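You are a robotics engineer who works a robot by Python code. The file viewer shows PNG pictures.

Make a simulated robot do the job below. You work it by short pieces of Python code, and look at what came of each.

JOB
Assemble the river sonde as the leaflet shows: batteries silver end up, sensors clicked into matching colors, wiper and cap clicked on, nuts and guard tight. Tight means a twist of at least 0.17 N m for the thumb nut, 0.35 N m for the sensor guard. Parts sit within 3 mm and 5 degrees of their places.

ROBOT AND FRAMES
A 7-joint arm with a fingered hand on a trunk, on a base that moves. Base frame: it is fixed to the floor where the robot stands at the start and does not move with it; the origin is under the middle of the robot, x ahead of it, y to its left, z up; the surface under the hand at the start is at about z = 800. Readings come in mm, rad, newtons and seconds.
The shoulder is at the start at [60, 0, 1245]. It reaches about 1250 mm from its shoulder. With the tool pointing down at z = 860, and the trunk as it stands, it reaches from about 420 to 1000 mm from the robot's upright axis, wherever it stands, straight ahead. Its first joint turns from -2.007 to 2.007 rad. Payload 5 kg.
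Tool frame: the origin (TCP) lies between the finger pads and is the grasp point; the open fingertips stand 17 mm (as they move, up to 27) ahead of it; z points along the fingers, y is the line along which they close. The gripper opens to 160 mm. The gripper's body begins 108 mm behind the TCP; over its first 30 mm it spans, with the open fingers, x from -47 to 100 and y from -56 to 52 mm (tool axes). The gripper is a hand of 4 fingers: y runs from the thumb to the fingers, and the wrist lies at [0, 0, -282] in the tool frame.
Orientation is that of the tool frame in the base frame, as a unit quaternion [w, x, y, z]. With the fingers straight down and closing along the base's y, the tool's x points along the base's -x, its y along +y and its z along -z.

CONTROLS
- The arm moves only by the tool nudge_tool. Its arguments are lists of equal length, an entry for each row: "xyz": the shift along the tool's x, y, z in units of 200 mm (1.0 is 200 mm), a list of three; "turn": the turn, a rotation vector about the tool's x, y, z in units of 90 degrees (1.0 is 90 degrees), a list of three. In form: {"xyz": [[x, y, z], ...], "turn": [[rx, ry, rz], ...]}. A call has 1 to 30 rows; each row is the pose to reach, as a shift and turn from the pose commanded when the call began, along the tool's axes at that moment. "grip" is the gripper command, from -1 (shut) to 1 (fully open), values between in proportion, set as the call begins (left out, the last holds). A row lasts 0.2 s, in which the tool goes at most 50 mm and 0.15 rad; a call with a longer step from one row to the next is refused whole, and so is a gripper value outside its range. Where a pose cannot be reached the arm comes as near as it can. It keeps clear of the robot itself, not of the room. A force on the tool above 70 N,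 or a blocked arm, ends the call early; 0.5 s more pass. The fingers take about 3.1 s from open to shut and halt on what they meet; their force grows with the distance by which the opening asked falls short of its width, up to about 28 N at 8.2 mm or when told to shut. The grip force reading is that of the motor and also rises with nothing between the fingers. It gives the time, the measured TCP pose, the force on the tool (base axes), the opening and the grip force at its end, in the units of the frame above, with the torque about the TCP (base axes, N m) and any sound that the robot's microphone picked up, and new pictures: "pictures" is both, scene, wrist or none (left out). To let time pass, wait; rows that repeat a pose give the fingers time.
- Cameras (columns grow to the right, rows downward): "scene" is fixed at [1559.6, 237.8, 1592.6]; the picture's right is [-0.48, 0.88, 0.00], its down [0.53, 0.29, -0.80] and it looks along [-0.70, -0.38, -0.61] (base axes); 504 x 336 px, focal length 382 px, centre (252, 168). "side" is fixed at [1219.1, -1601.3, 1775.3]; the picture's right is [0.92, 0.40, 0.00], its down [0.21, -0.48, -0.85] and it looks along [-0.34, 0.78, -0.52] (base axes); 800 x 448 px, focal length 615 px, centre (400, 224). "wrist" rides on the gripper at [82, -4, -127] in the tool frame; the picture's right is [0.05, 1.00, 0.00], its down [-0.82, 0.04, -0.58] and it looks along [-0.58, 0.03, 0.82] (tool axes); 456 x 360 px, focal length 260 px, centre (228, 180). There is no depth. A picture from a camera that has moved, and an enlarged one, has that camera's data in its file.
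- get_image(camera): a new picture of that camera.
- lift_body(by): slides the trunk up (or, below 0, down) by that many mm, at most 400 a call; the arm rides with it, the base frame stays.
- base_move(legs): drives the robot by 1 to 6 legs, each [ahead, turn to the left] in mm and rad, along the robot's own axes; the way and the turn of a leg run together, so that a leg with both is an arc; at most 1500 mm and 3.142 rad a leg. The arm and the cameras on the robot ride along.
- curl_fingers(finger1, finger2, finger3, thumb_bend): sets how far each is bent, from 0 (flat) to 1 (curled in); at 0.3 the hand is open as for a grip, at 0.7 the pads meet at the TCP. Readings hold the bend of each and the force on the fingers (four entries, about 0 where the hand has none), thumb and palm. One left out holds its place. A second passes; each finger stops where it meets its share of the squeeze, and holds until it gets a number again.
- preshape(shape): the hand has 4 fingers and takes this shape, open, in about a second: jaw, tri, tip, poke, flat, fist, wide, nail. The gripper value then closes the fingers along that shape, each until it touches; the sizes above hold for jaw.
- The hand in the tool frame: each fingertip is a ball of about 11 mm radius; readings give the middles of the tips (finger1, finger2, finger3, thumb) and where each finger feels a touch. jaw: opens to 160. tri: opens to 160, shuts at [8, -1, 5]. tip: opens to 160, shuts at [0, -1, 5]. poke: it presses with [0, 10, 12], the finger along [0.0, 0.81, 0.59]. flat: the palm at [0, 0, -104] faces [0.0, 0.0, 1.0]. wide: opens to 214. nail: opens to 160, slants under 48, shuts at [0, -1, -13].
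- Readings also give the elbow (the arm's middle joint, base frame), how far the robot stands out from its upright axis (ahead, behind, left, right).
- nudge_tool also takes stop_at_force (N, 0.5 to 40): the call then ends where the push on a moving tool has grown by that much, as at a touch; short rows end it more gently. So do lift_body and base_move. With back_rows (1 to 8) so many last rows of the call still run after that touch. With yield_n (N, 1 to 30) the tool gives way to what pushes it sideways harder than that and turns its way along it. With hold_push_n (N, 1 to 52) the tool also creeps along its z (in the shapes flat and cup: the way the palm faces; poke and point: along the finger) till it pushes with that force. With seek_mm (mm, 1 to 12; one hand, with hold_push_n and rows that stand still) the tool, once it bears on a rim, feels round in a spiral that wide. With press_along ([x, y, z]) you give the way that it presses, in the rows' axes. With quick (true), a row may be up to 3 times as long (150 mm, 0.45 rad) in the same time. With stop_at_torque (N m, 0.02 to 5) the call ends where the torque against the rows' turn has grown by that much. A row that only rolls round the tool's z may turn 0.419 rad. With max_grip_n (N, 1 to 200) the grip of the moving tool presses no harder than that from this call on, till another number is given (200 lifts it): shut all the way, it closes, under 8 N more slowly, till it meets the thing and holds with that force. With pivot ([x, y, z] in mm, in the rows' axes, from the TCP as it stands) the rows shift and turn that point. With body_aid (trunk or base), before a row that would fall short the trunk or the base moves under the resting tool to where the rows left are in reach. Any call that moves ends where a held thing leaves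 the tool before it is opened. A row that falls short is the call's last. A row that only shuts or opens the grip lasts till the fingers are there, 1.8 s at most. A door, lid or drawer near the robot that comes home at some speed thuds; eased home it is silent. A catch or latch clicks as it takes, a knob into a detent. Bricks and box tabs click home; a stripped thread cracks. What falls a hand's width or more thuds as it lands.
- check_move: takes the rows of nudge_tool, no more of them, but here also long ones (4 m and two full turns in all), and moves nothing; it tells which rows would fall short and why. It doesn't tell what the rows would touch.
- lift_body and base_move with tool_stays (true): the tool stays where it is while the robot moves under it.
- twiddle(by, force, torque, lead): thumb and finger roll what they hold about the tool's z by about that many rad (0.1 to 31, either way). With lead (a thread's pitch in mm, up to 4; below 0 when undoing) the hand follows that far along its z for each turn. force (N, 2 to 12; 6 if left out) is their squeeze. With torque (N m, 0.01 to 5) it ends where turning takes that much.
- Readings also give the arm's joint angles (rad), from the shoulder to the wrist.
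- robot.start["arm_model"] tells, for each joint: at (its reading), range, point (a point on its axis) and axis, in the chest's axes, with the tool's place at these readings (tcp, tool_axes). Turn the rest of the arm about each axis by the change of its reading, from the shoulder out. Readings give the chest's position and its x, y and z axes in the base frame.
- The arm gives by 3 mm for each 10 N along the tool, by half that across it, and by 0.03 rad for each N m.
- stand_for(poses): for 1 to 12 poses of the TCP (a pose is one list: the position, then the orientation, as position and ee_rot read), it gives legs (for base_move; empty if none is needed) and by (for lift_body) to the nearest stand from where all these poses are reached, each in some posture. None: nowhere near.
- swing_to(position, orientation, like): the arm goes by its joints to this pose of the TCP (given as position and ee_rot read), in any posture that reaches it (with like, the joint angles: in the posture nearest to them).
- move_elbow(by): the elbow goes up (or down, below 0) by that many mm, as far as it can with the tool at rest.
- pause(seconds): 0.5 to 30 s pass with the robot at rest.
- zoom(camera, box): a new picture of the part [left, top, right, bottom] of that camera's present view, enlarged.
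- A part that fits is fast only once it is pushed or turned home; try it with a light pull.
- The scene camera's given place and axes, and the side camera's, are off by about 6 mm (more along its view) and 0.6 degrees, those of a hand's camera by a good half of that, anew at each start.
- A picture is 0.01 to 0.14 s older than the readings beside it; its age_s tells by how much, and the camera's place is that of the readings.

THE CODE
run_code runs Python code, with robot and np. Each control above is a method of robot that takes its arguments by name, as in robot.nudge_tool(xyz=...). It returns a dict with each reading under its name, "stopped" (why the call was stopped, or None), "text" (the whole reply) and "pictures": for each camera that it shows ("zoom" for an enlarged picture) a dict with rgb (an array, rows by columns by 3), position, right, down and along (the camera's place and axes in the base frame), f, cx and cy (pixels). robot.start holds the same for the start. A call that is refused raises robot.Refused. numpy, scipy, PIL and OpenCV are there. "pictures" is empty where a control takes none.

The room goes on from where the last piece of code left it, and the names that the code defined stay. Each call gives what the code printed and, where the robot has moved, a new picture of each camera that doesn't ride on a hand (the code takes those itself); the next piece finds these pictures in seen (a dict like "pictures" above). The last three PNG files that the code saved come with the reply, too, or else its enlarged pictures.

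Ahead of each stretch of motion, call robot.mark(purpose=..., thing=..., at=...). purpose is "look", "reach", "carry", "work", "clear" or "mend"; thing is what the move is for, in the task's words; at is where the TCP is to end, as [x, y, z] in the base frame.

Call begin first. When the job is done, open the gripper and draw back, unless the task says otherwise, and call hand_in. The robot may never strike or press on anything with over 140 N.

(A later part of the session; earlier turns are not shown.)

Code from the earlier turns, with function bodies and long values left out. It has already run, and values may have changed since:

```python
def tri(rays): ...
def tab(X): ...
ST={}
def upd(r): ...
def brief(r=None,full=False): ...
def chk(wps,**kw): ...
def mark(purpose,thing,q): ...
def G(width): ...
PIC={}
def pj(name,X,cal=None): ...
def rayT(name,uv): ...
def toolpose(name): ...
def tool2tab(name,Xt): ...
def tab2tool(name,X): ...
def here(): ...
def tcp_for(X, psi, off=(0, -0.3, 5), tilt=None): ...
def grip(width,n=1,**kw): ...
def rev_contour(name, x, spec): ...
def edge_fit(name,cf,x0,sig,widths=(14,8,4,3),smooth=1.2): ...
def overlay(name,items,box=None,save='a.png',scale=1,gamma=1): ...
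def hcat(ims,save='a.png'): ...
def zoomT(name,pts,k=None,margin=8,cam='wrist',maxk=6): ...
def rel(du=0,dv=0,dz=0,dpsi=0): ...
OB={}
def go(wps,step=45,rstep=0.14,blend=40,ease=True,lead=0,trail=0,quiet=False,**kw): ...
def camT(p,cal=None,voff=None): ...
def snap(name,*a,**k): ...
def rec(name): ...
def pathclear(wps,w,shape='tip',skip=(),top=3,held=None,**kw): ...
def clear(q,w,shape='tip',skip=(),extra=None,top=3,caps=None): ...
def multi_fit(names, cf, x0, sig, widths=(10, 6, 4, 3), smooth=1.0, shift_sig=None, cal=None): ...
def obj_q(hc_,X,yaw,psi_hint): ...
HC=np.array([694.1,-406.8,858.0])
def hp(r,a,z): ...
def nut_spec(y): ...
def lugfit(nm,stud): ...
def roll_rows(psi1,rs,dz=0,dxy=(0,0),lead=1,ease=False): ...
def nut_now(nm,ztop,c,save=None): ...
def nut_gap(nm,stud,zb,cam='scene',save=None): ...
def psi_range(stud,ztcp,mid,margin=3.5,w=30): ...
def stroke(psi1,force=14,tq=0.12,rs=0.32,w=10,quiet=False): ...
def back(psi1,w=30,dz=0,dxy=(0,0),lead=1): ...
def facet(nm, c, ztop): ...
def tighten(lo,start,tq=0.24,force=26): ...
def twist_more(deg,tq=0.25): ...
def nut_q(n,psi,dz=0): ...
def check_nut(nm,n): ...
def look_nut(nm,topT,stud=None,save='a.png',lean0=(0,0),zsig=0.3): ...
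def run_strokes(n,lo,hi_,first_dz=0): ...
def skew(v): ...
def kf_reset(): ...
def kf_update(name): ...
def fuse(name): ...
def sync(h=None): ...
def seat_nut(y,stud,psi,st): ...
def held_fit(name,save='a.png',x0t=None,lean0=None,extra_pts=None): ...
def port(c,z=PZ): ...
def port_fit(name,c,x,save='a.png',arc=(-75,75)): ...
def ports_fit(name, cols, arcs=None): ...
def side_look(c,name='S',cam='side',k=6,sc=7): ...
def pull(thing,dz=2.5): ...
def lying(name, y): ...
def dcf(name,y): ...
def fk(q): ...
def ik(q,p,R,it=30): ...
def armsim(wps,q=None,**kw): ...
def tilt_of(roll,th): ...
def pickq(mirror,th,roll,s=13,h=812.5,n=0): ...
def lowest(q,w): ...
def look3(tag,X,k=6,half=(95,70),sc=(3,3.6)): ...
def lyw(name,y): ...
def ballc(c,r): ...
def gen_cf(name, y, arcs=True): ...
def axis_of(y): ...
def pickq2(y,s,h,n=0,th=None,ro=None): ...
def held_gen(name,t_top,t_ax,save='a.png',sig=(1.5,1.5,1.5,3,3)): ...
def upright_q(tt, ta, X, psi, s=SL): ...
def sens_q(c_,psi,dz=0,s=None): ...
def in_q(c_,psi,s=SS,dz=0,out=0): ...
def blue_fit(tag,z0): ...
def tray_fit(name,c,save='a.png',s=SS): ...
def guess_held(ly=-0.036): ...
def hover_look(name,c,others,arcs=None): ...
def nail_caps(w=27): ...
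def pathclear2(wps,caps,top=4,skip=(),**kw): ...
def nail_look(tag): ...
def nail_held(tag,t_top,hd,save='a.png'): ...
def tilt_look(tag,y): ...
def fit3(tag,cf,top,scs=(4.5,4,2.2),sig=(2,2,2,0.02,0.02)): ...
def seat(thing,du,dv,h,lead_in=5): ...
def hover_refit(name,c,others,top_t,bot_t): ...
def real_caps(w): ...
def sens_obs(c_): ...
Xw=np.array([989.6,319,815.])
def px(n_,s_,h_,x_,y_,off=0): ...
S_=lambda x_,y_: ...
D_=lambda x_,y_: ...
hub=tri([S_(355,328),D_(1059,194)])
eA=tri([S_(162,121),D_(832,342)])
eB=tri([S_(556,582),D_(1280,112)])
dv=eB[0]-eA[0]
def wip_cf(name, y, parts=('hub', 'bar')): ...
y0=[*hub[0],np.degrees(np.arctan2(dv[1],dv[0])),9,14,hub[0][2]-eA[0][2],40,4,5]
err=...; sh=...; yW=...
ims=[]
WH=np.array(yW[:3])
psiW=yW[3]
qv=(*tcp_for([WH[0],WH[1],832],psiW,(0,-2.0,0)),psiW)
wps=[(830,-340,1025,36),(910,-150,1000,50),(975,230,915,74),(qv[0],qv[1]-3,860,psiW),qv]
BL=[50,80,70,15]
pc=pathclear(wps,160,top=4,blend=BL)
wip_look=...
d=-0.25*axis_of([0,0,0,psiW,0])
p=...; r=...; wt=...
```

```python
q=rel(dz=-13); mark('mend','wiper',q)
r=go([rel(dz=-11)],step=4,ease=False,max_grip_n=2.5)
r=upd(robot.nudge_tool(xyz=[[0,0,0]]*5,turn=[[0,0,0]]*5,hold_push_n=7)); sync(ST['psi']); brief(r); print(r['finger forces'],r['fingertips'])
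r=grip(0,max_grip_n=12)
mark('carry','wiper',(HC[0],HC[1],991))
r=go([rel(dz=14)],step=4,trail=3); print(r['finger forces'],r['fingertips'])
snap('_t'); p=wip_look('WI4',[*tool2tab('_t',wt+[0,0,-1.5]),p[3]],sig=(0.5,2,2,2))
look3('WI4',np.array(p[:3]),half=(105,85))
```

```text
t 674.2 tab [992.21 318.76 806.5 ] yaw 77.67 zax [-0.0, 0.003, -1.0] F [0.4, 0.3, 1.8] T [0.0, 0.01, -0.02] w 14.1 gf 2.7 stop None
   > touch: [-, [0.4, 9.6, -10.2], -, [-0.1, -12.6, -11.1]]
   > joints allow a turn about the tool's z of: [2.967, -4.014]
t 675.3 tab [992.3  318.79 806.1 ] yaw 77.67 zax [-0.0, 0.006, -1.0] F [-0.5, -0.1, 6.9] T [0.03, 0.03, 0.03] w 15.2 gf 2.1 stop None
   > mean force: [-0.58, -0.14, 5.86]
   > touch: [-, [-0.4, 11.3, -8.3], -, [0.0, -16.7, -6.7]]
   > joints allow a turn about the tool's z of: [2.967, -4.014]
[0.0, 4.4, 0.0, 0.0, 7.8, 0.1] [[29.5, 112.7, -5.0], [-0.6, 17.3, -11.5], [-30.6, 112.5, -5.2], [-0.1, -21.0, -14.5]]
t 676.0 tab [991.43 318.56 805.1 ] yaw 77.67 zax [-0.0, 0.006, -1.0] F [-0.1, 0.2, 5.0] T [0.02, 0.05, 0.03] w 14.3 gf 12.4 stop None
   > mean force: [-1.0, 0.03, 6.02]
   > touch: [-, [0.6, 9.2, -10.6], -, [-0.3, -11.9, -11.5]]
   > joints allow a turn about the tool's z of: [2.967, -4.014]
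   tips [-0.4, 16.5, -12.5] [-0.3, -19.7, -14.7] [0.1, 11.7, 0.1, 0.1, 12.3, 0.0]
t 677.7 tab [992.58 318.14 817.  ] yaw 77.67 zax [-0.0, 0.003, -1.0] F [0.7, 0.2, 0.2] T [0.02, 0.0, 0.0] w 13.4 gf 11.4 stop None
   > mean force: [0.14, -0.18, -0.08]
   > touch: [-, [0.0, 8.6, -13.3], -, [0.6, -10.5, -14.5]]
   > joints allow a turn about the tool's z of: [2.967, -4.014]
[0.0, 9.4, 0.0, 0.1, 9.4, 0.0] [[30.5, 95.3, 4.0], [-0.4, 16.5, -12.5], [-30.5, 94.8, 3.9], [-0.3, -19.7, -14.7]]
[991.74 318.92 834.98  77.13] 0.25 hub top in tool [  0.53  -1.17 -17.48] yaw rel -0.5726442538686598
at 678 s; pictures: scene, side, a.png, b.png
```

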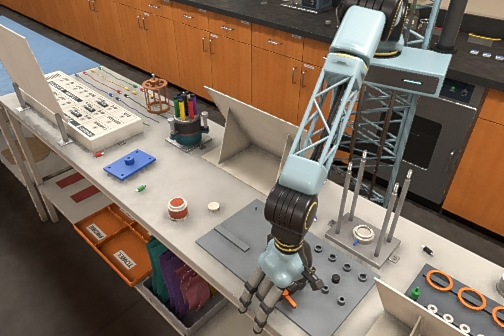

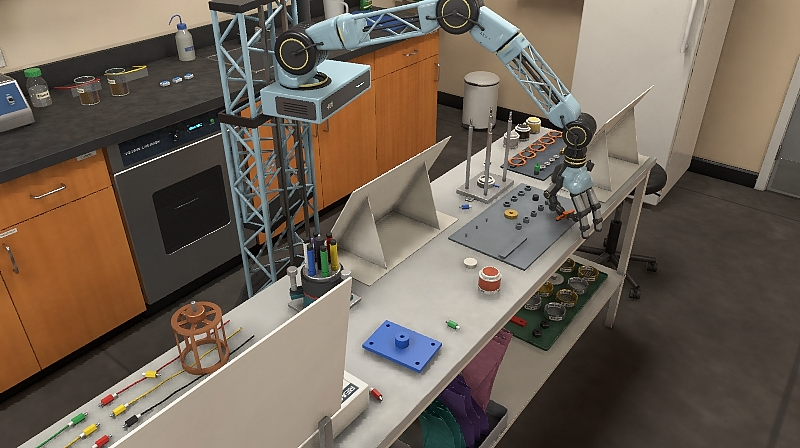

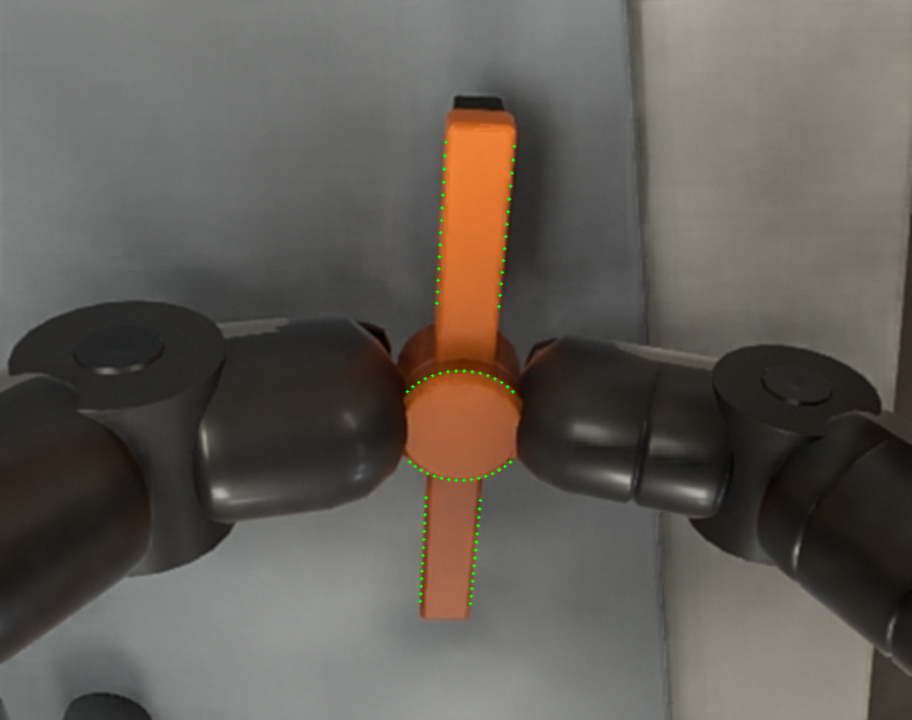

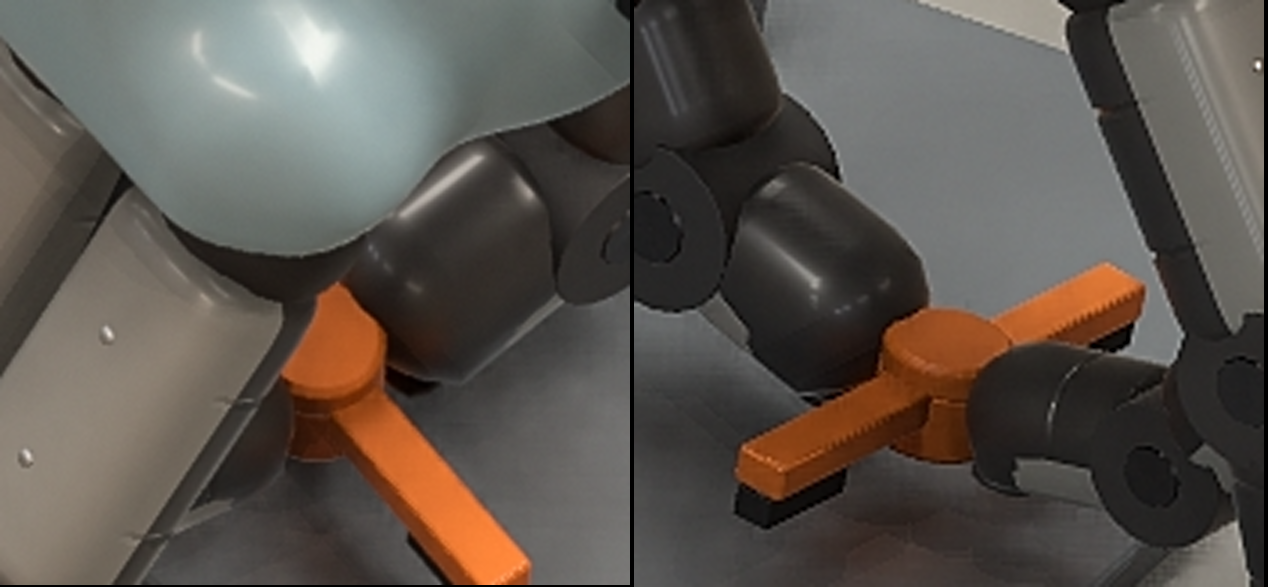

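```python
print(ST.keys() if isinstance(ST,dict) else ST)
print(here())
print(list(OB.keys()) if isinstance(OB,dict) else len(OB))
```

```text
dict_keys(['r', 'p', 'R', 'cp', 'cR', 'psi', 'tilt'])
[992.64 318.39 818.26  77.68]
['pole0', 'pole1', 'pole2', 'pole3', 'plate', 'leaf', 'leaf2', 'tray', 'weight', 'cap', 'clay', 'base', 'guard', 'rail', 'hbody', 'post', 'port_yellow', 'port_purple', 'port_blue', 'port_white', 'port_red', 'port_green', 'nutB', 'nutR', 'nutL', 'in_white', 'in_blue', 'disc', 'bplate', 'gplug', 'in_purple', 'in_green', 'in_red', 'in_yellow']
at 678 s; pictures: none, as the robot has not moved
```

```python
print(OB['guard'] if not isinstance(OB['guard'],np.ndarray) else OB['guard'].shape)
print([k for k in PIC.keys() if k.startswith('pan')])
look3('w0',[694.1,-406.8,990],half=(110,80))
print(ST['tilt'],ST['psi'],tab(ST['cp']))
print(ST['r']['text'])
```

```text
(3605, 3)
['pan00', 'pan01', 'pan02', 'pan03', 'pan10', 'pan11', 'pan12', 'pan13', 'pan20', 'pan21', 'pan22', 'pan23']
[ 0.06  0.29 -0.  ] 77.6844718706878 [992.64 318.39 818.26]
time_s: 677.7
position: [1041.1, 50.4, 817.0]
ee_rot: [-0.001, 0.854, 0.52, 0.001]
ft_force: [0.7, 0.2, 0.2]
mean force: [0.14, -0.18, -0.08]
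wrist_torque: [0.02, 0.0, 0.0]
gripper_width: 13.4
grasp_force: 11.4
shape: nail
bend: [0.27, 0.73, 0.27, 0.57]
finger forces: [0.0, 9.4, 0.0, 0.1, 9.4, 0.0]
fingertips: [[30.5, 95.3, 4.0], [-0.4, 16.5, -12.5], [-30.5, 94.8, 3.9], [-0.3, -19.7, -14.7]]
touch: [-, [0.0, 8.6, -13.3], -, [0.6, -10.5, -14.5]]
joint angles: [-0.127, 1.199, -0.131, 1.143, 0.175, 0.808, 0.435]
elbow: [677.5, 59.0, 1389.6]
joints allow a turn about the tool's z of: [2.967, -4.014]
trunk travel left (down, up): [-601.0, 389.0]
robot x, y, heading: [135.7, 2.9, -0.002]
stands out: [1015.0, 310.0, 350.0, 350.0]
chest position: [140.4, 0.1, 1246.3]
chest axes: [[1.0, 0.0002, -0.0002], [-0.0002, 1.0, -0.0001], [0.0002, 0.0001, 1.0]]
at 678 s; pictures: b.png
```

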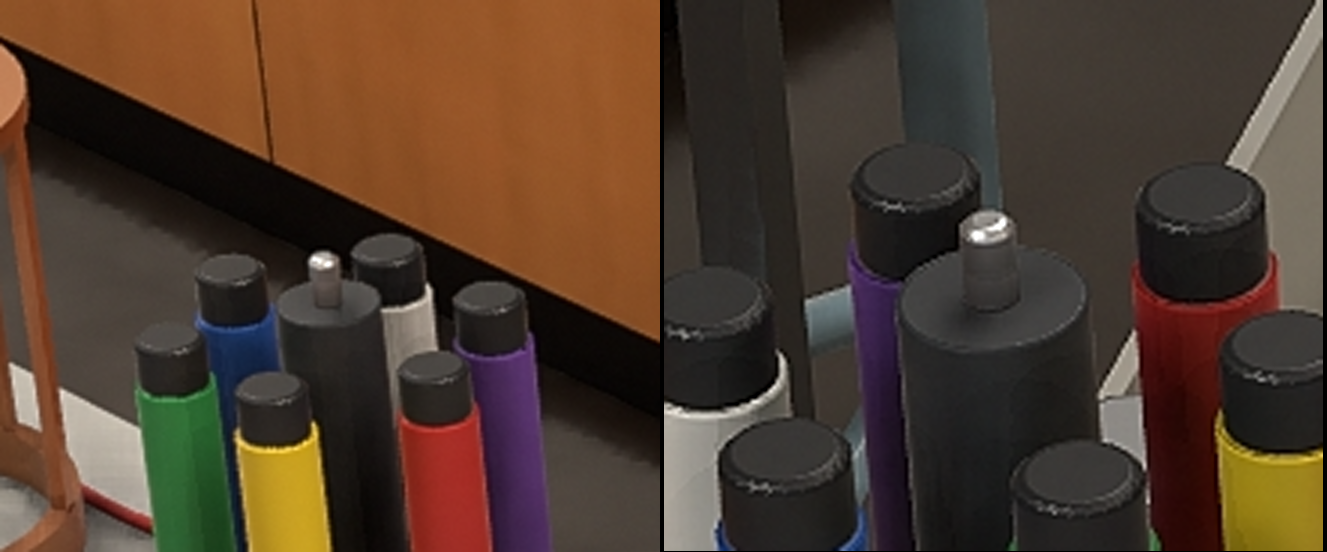

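```python
held=[((-42,-1,-6),(42,-1,-6),8)]
caps=nail_caps(15)+[(np.array(a,float),np.array(b,float),r_,'held') for a,b,r_ in held]
W1=[(980,312,900,77.7)]
print(pathclear2(W1,caps))
mark('carry','wiper',(694.1,-406.8,1014))
go(W1,step=22)
r=ST['r']; print(r['finger forces'],r['fingertips'],r['touch'])
snap('wc1')
X=tool2tab('wc1',np.array([0,-1.3,-17.]))
p=wip_look('wc1z',[*X,77.2])
```

```text
[(16.5, 'tray', 'held', [992.0, 318.0, 825.0, 78.0]), (68.5, 'cap', 't2', [992.0, 318.0, 825.0, 78.0]), (96.5, 'weight', 't1', [992.0, 318.0, 825.0, 78.0]), (162.3, 'leaf2', 't2', [992.0, 318.0, 825.0, 78.0])]
t 679.2 tab [978.92 312.72 899.3 ] yaw 77.67 zax [0.004, -0.007, -1.0] F [-0.3, -0.1, 0.6] T [0.04, -0.01, 0.01] w 13.4 gf 11.7 stop None
   > touch: [-, [-0.9, 8.1, -13.6], -, [-0.1, -9.7, -14.4]]
   > joints allow a turn about the tool's z of: [2.967, -4.014]
[0.0, 9.4, 0.1, 0.0, 9.4, 0.0] [[30.5, 95.3, 4.0], [-0.4, 16.5, -12.5], [-30.5, 94.8, 3.9], [-0.3, -19.7, -14.7]] [None, [-0.9, 8.1, -13.6], None, [-0.1, -9.7, -14.4]]
[978.67 313.11 916.6   77.19] 0.25 hub top in tool [  0.22  -1.13 -17.02] yaw rel -0.5225110944656137
at 679 s; pictures: scene, side, a.png
```

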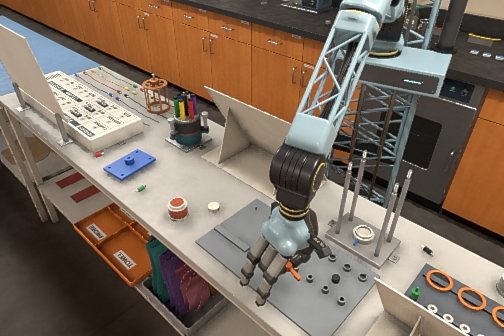

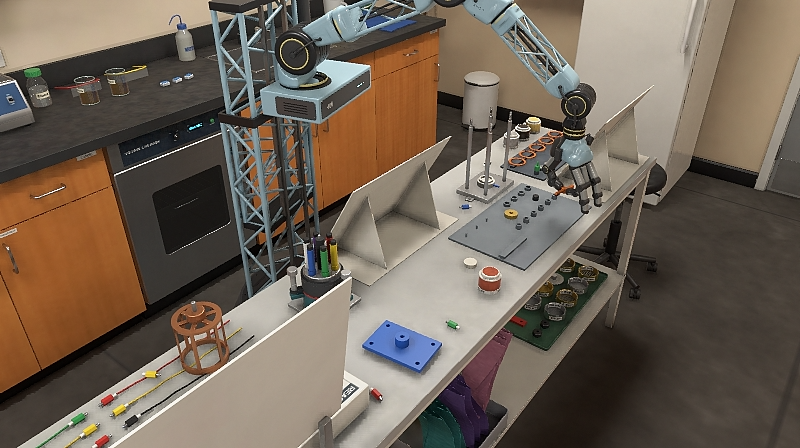

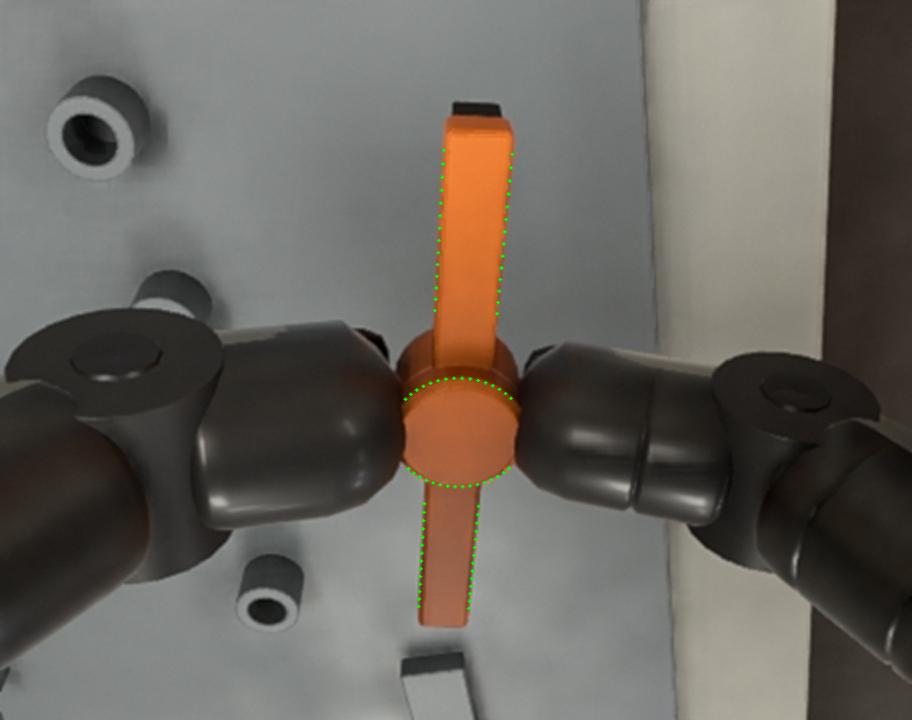

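```python
W2=[(905,-150,1010,84),(790,-385,1030,90.8),(695.3,-407.0,1030,90.8),(695.3,-407.0,1011,90.8)]
print(pathclear2(W2,caps,top=6,blend=[80,50,14]))
print(armsim(W2,blend=[80,50,14]))
```

```text
[(8.0, 'post', 'held', [695.0, -407.0, 1011.0, 91.0]), (21.0, 'in_blue', 'held', [695.0, -407.0, 1011.0, 91.0]), (21.0, 'in_red', 'held', [695.0, -407.0, 1011.0, 91.0]), (25.6, 'in_green', 'f0', [695.0, -407.0, 1011.0, 91.0]), (40.0, 'in_yellow', 'held', [721.0, -401.0, 1030.0, 91.0]), (48.5, 'leaf', 't2', [825.0, -314.0, 1024.0, 89.0])]
 end q [ 0.94  0.67 -0.08  1.75  0.08  0.72 -0.82] max err 0.0 min margin 0.81 forearm axis to leaf2 240 elbow [ 459. -168. 1610.] j6 [ 695. -407. 1293.]
[ 0.94  0.67 -0.08  1.75  0.08  0.72 -0.82]
at 679 s; pictures: none, as the robot has not moved
```

```python
mark('carry','wiper',(695.3,-407.0,1011))
go(W2,step=[34,32,22,8],blend=[80,50,14])
r=ST['r']; print(r['finger forces'],r['fingertips'],r['touch'])
snap('wc2')
X=tool2tab('wc2',np.array([0.2,-1.2,-17.]))
p=wip_look('wc2z',[*X,90.3])
look3('w1',[694.1,-406.8,1005],half=(130,80))
```

```text
t 685.4 tab [ 695.7  -408.36 1012.8 ] yaw 90.78 zax [-0.004, -0.005, -1.0] F [-0.4, -1.8, 0.5] T [0.03, 0.0, 0.0] w 13.3 gf 12.1 stop None
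   > touch: [-, [-0.4, 7.8, -13.6], -, [0.1, -10.6, -14.1]]
   > joints allow a turn about the tool's z of: [4.538, -2.967]
[0.0, 9.7, 0.0, 0.0, 9.7, 0.0] [[29.9, 94.3, 5.5], [-0.4, 16.5, -12.5], [-30.8, 94.6, 4.6], [0.3, -19.6, -13.8]] [None, [-0.4, 7.8, -13.6], None, [0.1, -10.6, -14.1]]
[ 694.9  -407.18 1029.35   89.99] 0.26 hub top in tool [  0.25  -1.09 -17.01] yaw rel -0.7417803632837092
at 685 s; pictures: scene, side, a.png, b.png
```

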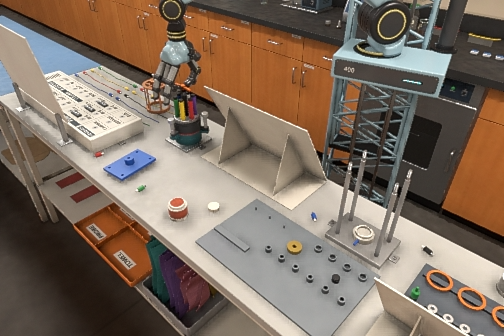

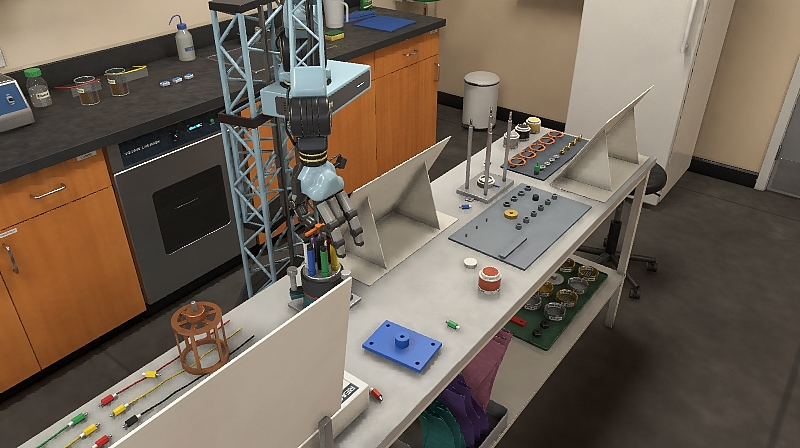

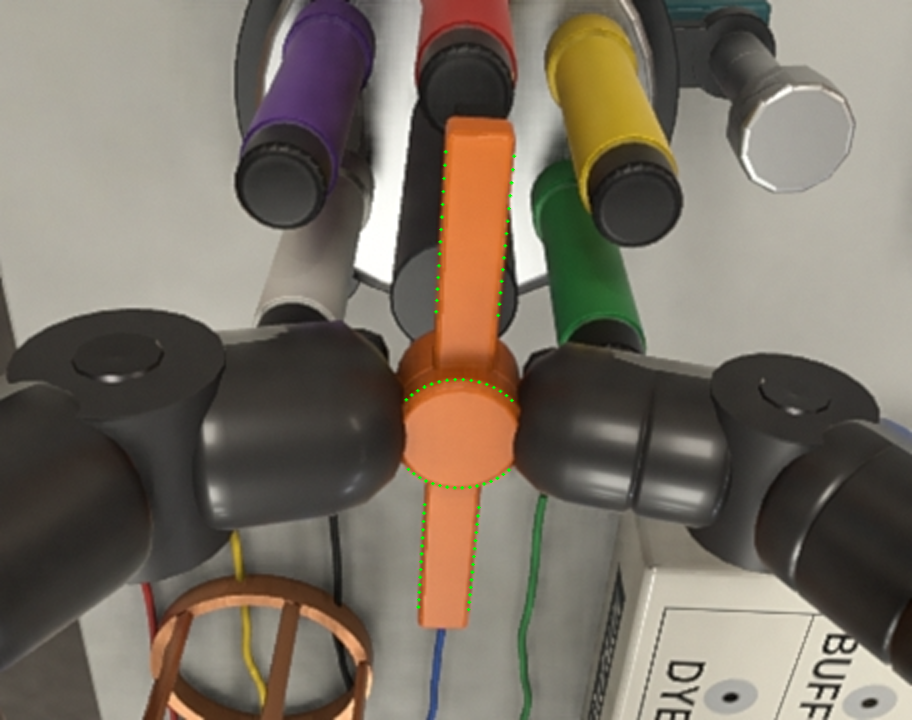

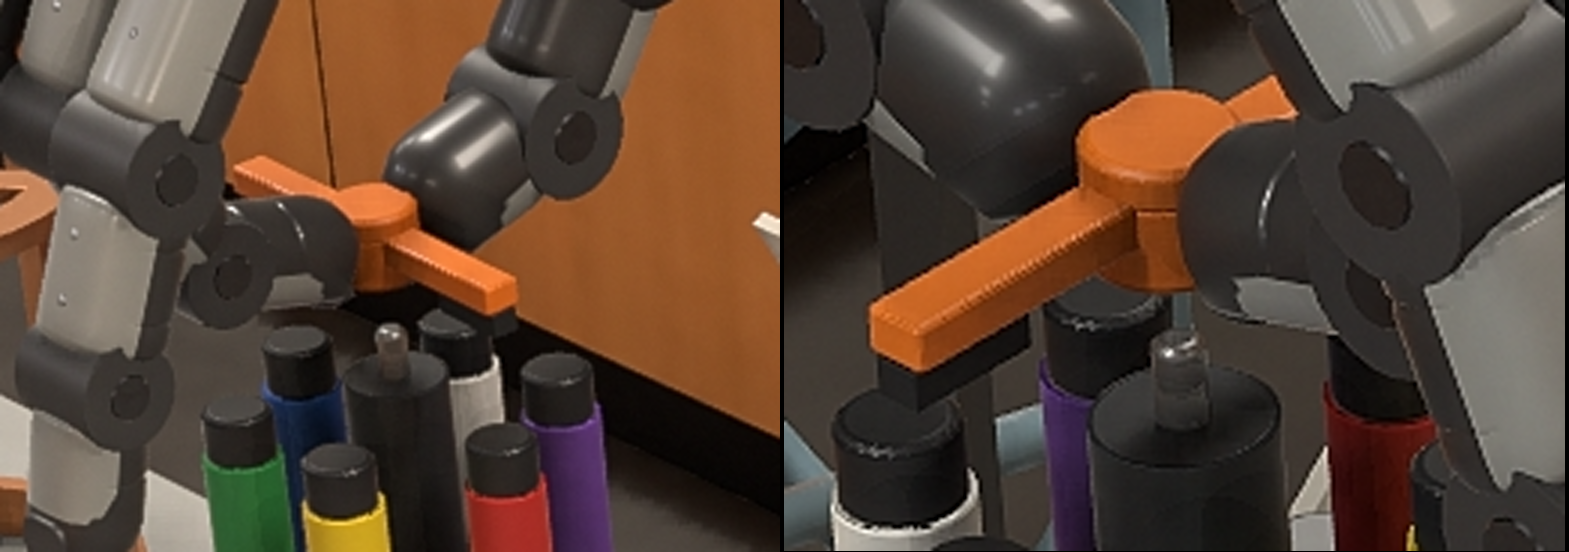

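```python
def cat(L): return np.vstack([l[0] for l in L]),np.vstack([l[1] for l in L])
def post_cf(k,x):
    top=[x[0],x[1],x[2],0,0]
    return cat([rev_contour(k,top,[('s',1,18,10.3),('c',0.3,10.3,95,140),('c',0.3,10.3,220,265),('c',0.3,10.3,-80,80)]),rev_contour(k,[x[0],x[1],x[2]+9.4,0,0],[('s',2.5,8,3.0)])])
pp,sh,e=multi_fit(['w1scene','w1side'],post_cf,[694.1,-406.8,991.2],[3,3,2],widths=(8,5,3))
print('post',pp,e)
def hub_cf(k,x):
    top=[x[0],x[1],x[2],0,0]
    L=[rev_contour(k,top,[('c',0.7,8.9,140,250)])]
    if 'side' in k: L+=[rev_contour(k,top,[('c',x[3]-0.3,8.9,-65,10),('s',1,6,8.9,(-1,))])]
    else: L+=[rev_contour(k,top,[('c',x[3]-0.3,8.9,-35,60),('s',1,5,8.9,(1,))])]
    a=axis_of([0,0,0,90.0,0]); n=np.array([-a[1],a[0],0]); t3=np.array(x[:3])
    sg=-1 if 'side' in k else 1
    for s2 in (1,-1): L.append((t3+np.outer(np.linspace(16,37,10)*sg,a)+s2*3.95*n-[0,0,5.2],np.tile(a,(10,1))))
    L.append((t3+sg*40*a+np.outer(np.linspace(-3,3,6),n)-[0,0,5.2],np.tile(n,(6,1))))
    return cat(L)
ph,sh,e=multi_fit(['w1scene','w1side'],hub_cf,[694.9,-407.2,1029.3,15.5],[3,3,2,1],widths=(8,5,3))
print('hub',ph,e)
ims=[]
for k in ['w1scene','w1side']:
    uv=pj(k,np.array([[694.1,-406.8,1008]]))[0]
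    ims.append(overlay(k,[post_cf(k,pp)[0],hub_cf(k,ph)[0]],[uv[0]-110,uv[1]-90,uv[0]+110,uv[1]+80],save=None,scale=3.5))
hcat(ims,'b.png')
# wrist: sensor tops + post
def tops_cf(x):
    L=[]
    for c,rng in (('purple',(-170,170)),('yellow',(-170,170)),('red',(-100,100))):
        P=np.array(port(c,987.5))+np.array([x[0],x[1],x[2]])
        L.append(rev_contour('wc2z',[*P,0,0],[('c',0.8,x[3],100,260)] if c!='red' else [('c',0.8,x[3],60,120),('c',0.8,x[3],-120,-60)]))
    L.append(rev_contour('wc2z',[694.1+x[0],-406.8+x[1],991.2+x[2],0,0],[('c',0.3,10.3,55,125),('c',0.3,10.3,-125,-55)]))
    return cat(L)
q,e=edge_fit('wc2z',tops_cf,[0,0,0,7.4],[2,2,1,0.5],widths=(8,5,3)); print(q,e)
overlay('wc2z',[tops_cf(q)[0]],scale=2);
```

```text
post [ 694.13 -407.02  992.32] {'w1scene': 0.28, 'w1side': 0.48}
hub [ 694.3  -408.05 1029.24   15.83] {'w1scene': 0.36, 'w1side': 0.49}
[-0.28 -0.24  0.8   7.22] 0.29861988381744065
at 685 s; pictures: b.png, a.png
```

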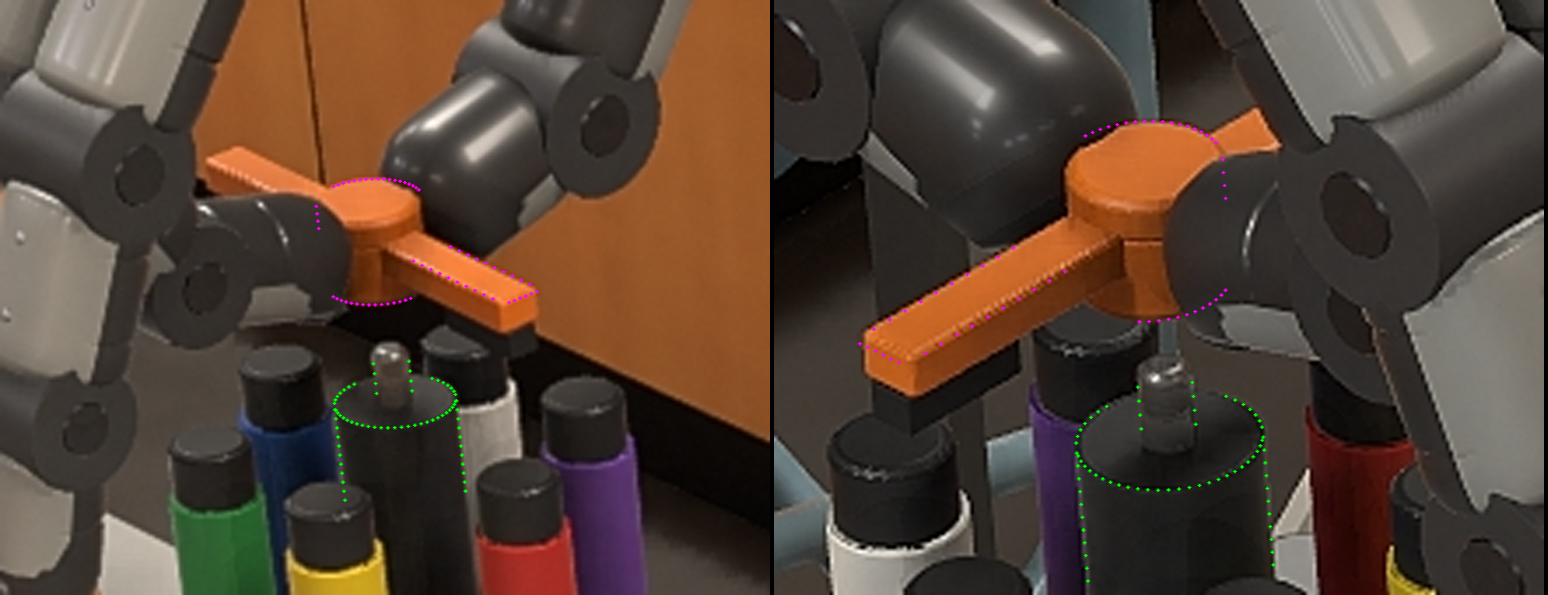

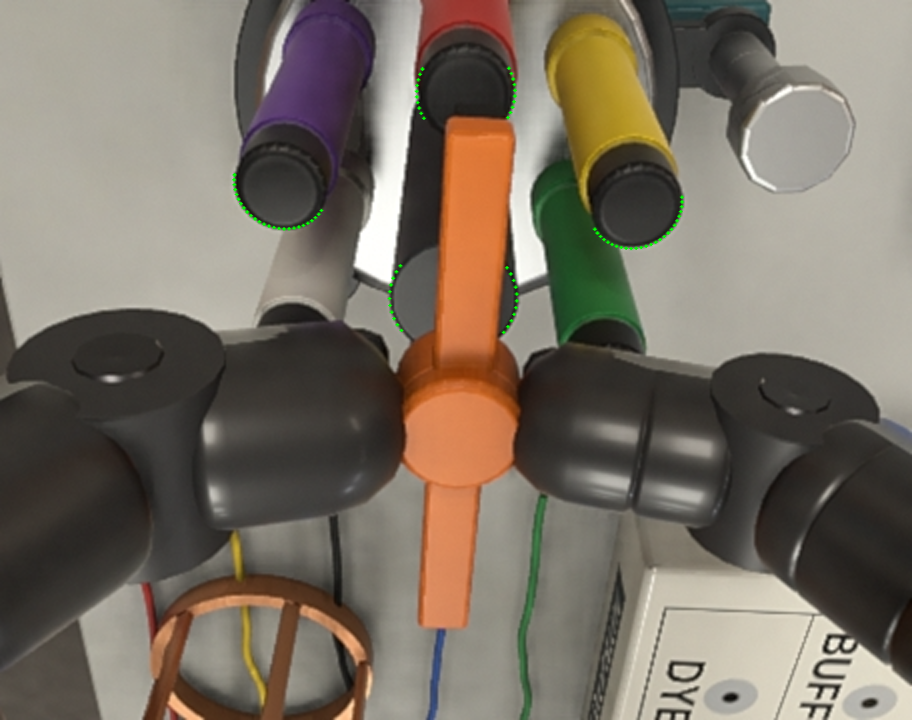

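```python
z0=tab(ST['cp'])[2]
mark('carry','wiper',rel(-0.7,0.6,-21.5))
r=go([rel(-0.7,0.6,-8,0.3),rel(-0.7,0.6,-24,0.3)],step=[4,3],blend=1,ease=False,stop_at_force=3.5)
print(z0-tab(ST['cp'])[2], r['finger forces'],r['fingertips'][1],r['fingertips'][3])
look3('w2',[694.1,-406.8,1000],half=(130,80))
```

```text
t 688.0 tab [ 695.95 -407.36  989.5 ] yaw 91.19 zax [-0.0, -0.007, -1.0] F [1.1, -1.9, 3.6] T [0.01, -0.02, 0.01] w 9.5 gf 11.8 stop stopped in row 8: the force on the tool changed by as much as was asked; the commanded pose now lies on the row's line, as far along as the tool got
   > touch: [-, [-0.4, 6.7, -8.0], -, [0.0, -10.5, -13.6]]
   > joints allow a turn about the tool's z of: [4.538, -2.967]
   > stopped in row 8: the force on the tool changed by as much as was asked; the commanded pose now lies on the row's line, as far along as the tool got
22.764040214486727 [0.0, 9.6, 0.0, 0.1, 7.7, 0.0] [0.2, 12.7, -13.1] [0.4, -17.2, -15.0]
at 688 s; pictures: scene, side, b.png
```

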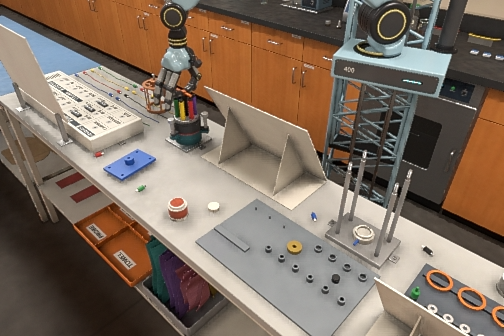

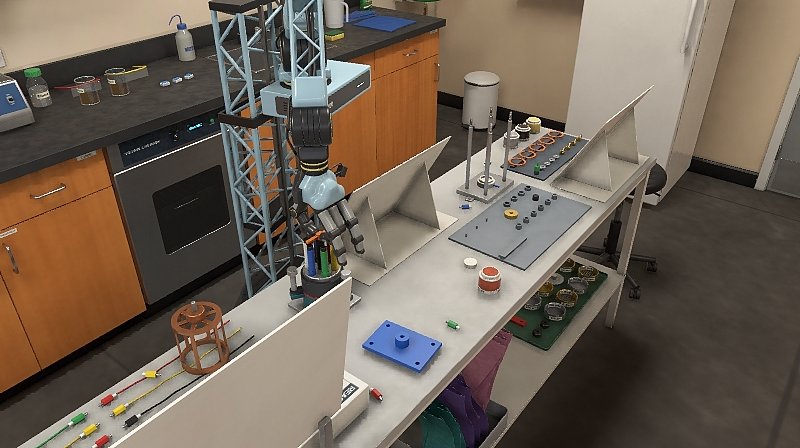

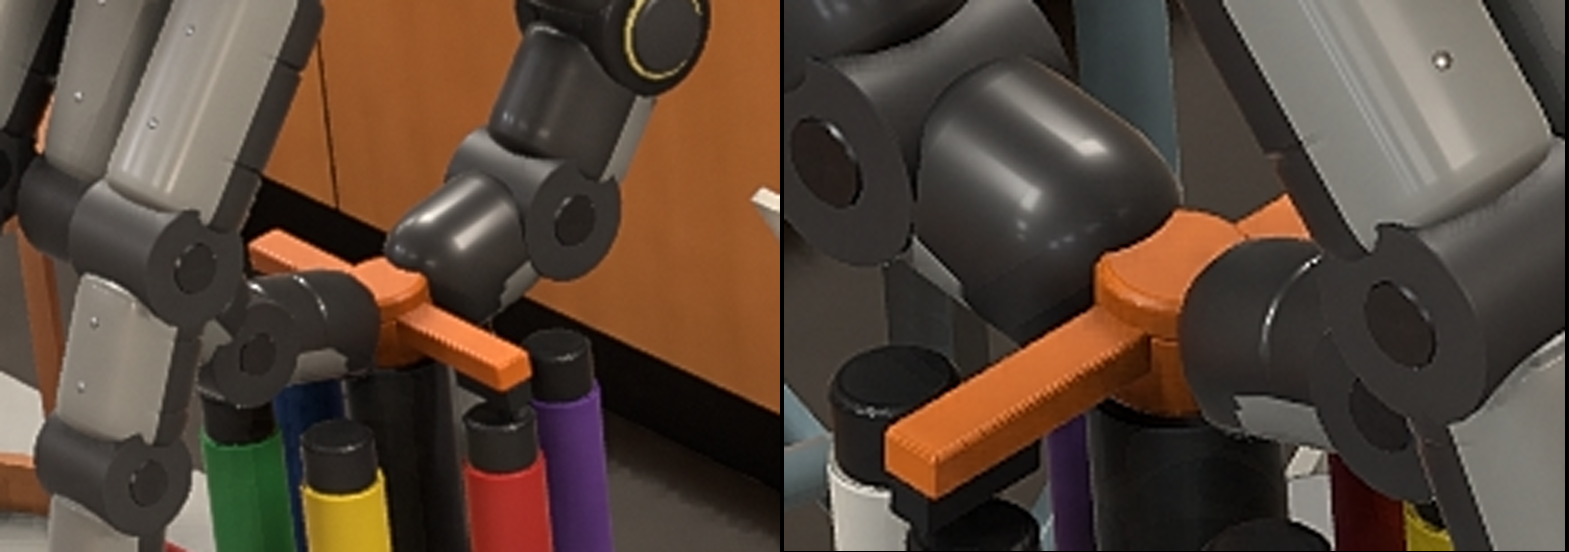

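```python
snap('wc3')
X=np.array([694.1,-406.8,1007.5])
zoomT('wc3z',[X+[0,46,0],X-[0,46,0],X+[25,0,20],X+[-25,0,20],X+[0,46,-16]],margin=12)
def wm(x):
    top=np.array(x[:3]); a=axis_of([0,0,0,x[3],0]); n=np.array([-a[1],a[0],0])
    P=[circ_ for circ_ in [top+8.9*np.array([np.cos(t),np.sin(t),0])-[0,0,0.7] for t in np.linspace(0,2*np.pi,40)]]
    for sg in (1,-1):
        for s2 in (1,-1): P+=list(top+np.outer(np.linspace(12,40,14)*sg,a)+s2*3.95*n-[0,0,5.2])
    return np.array(P)
overlay('wc3z',[wm([694.1,-406.9,1007.8,90.3])],scale=2)
ims=[]
for k in ['w2scene','w2side']:
    uv=pj(k,np.array([[694.1,-406.8,1000]]))[0]
    ims.append(overlay(k,[wm([694.1,-406.9,1007.8,90.3]),post_cf(k,pp)[0]],[uv[0]-100,uv[1]-70,uv[0]+100,uv[1]+70],save=None,scale=4,gamma=0.75))
hcat(ims,'b.png')
```

```text
at 688 s; pictures: a.png, b.png
```

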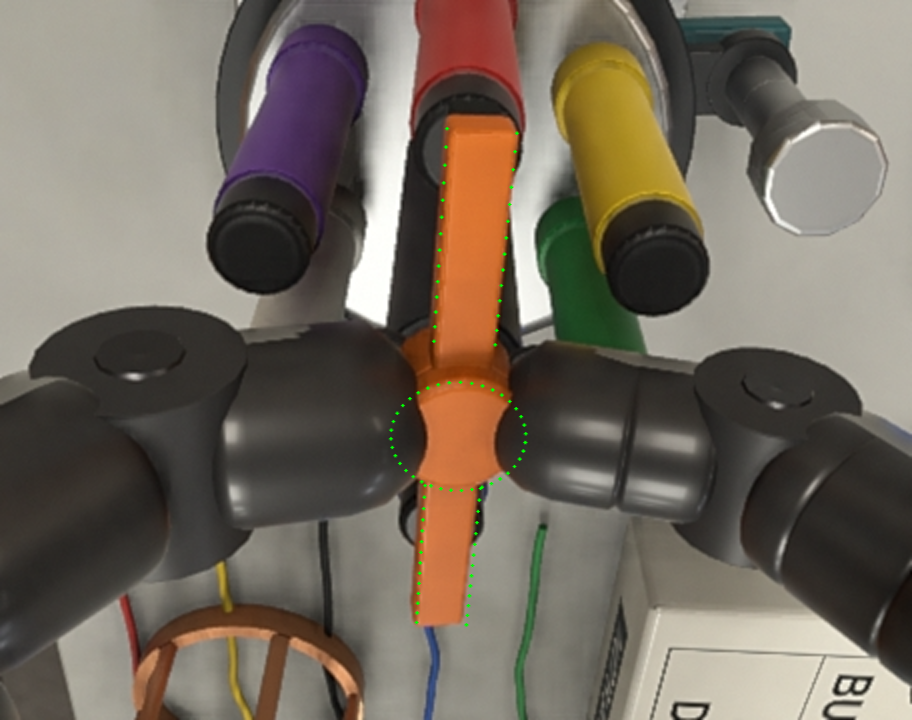

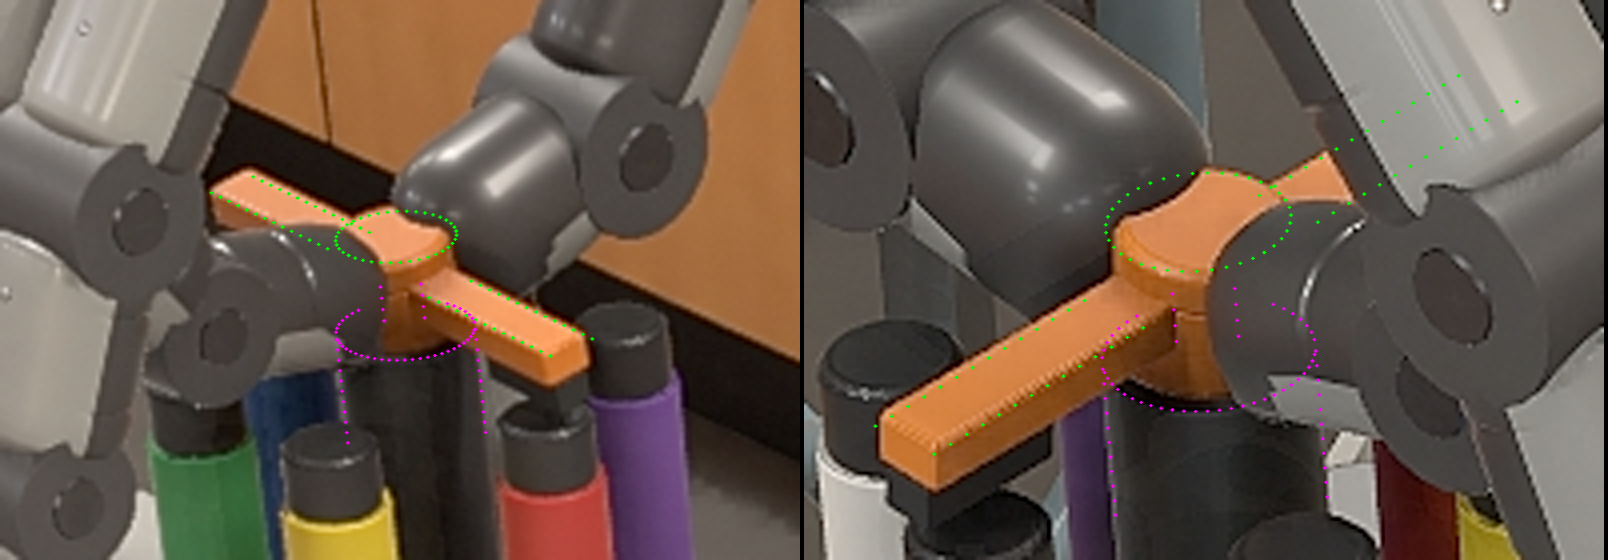

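```python
z1=tab(ST['cp'])[2]
mark('work','wiper',rel(dz=-3.5))
r=go([rel(dz=-4.5)],step=1.5,ease=False,stop_at_force=8)
print(z1-tab(ST['cp'])[2], r['finger forces'],r['fingertips'][1],r['fingertips'][3])
look3('w3',[694.1,-406.8,1000],half=(130,80))
ims=[]
for k in ['w3scene','w3side']:
    uv=pj(k,np.array([[694.1,-406.8,1000]]))[0]
    ims.append(overlay(k,[wm([694.1,-406.9,1007.8,90.3]),post_cf(k,pp)[0]],[uv[0]-100,uv[1]-70,uv[0]+100,uv[1]+70],save=None,scale=4,gamma=0.75))
hcat(ims,'b.png')
```

```text
t 689.4 tab [ 694.52 -410.53  989.  ] yaw 91.19 zax [0.0, 0.0, -1.0] F [-1.6, -6.3, 5.4] T [0.25, -0.08, 0.07] w 10.5 gf 12.3 stop None
   > touch: [-, [0.5, 8.0, -12.9], -, [0.9, -9.7, -14.1]]
   > joints allow a turn about the tool's z of: [4.538, -2.967]
   > heard: snap
4.5 [0.1, 10.6, 0.1, 0.0, 9.1, 0.1] [0.2, 12.8, -13.1] [0.0, -15.6, -16.2]
at 689 s; pictures: scene, side, b.png
```

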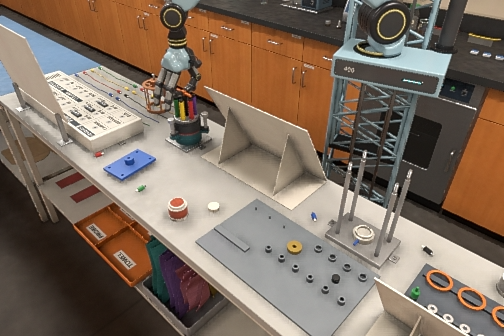

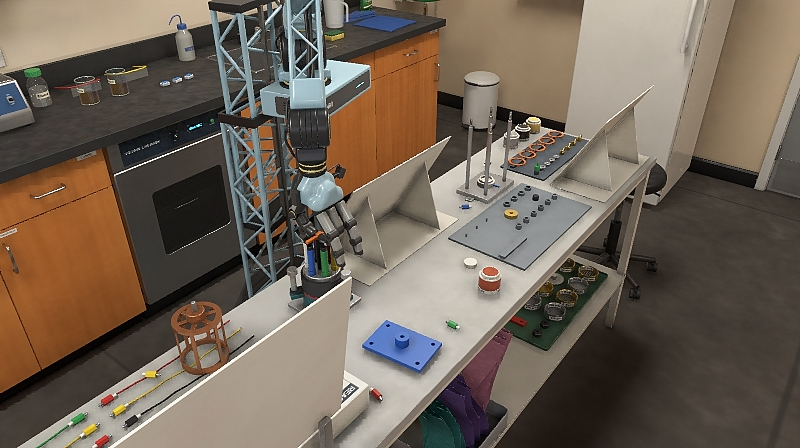

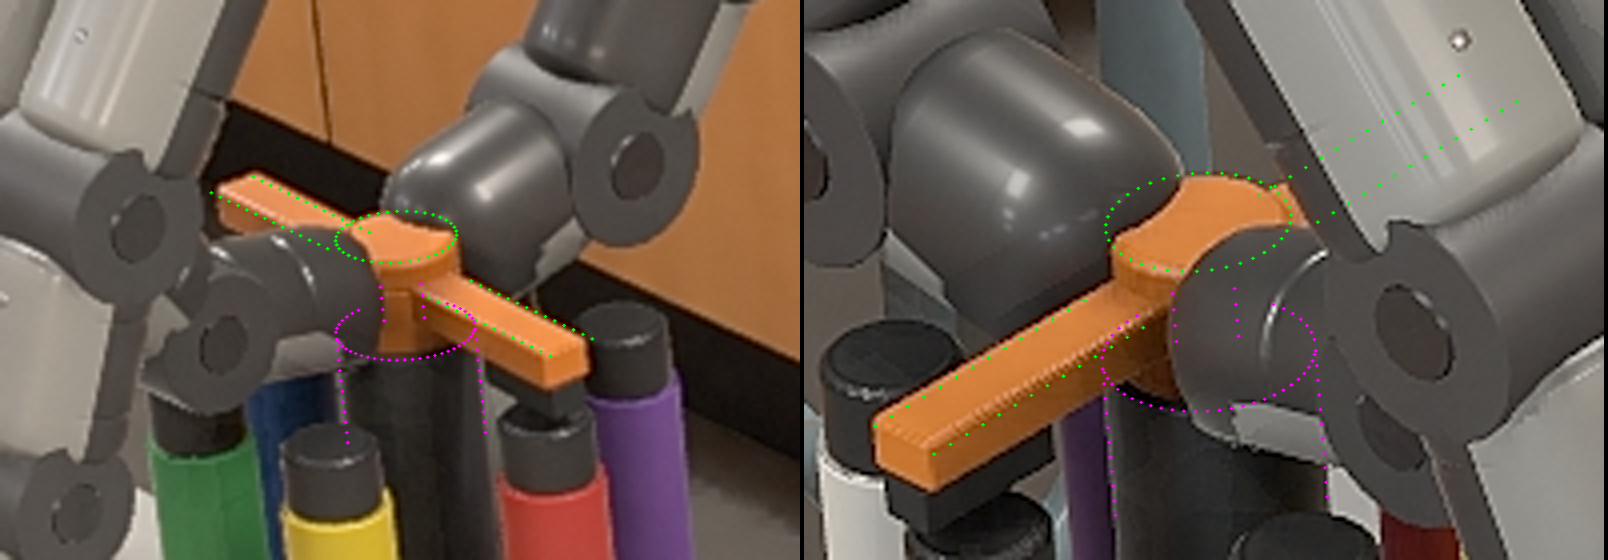

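```python
r=pull('wiper',dz=7.0)
print(r['finger forces'],r['fingertips'][1],r['fingertips'][3])
look3('w4',[694.1,-406.8,1000],half=(130,80))
ims=[]
for k in ['w4scene','w4side']:
    uv=pj(k,np.array([[694.1,-406.8,1000]]))[0]
    ims.append(overlay(k,[wm([694.1,-406.9,1007.8,90.3]),post_cf(k,pp)[0]],[uv[0]-100,uv[1]-70,uv[0]+100,uv[1]+70],save=None,scale=4,gamma=0.75))
hcat(ims,'b.png')
```

```text
t 690.1 tab [ 693.93 -409.86  989.6 ] yaw 91.19 zax [0.0, 0.0, -1.0] F [-4.2, -11.0, -6.5] T [-0.01, 0.03, -0.02] w 8.0 gf 11.6 stop None
   > mean force: [-2.47, -8.9, -5.28]
   > joints allow a turn about the tool's z of: [4.538, -2.967]
[0.0, 0.0, 0.0, 0.0, 0.1, 0.0] [0.4, 13.2, -13.0] [-0.3, -16.3, -14.2]
at 690 s; pictures: scene, side, b.png
```

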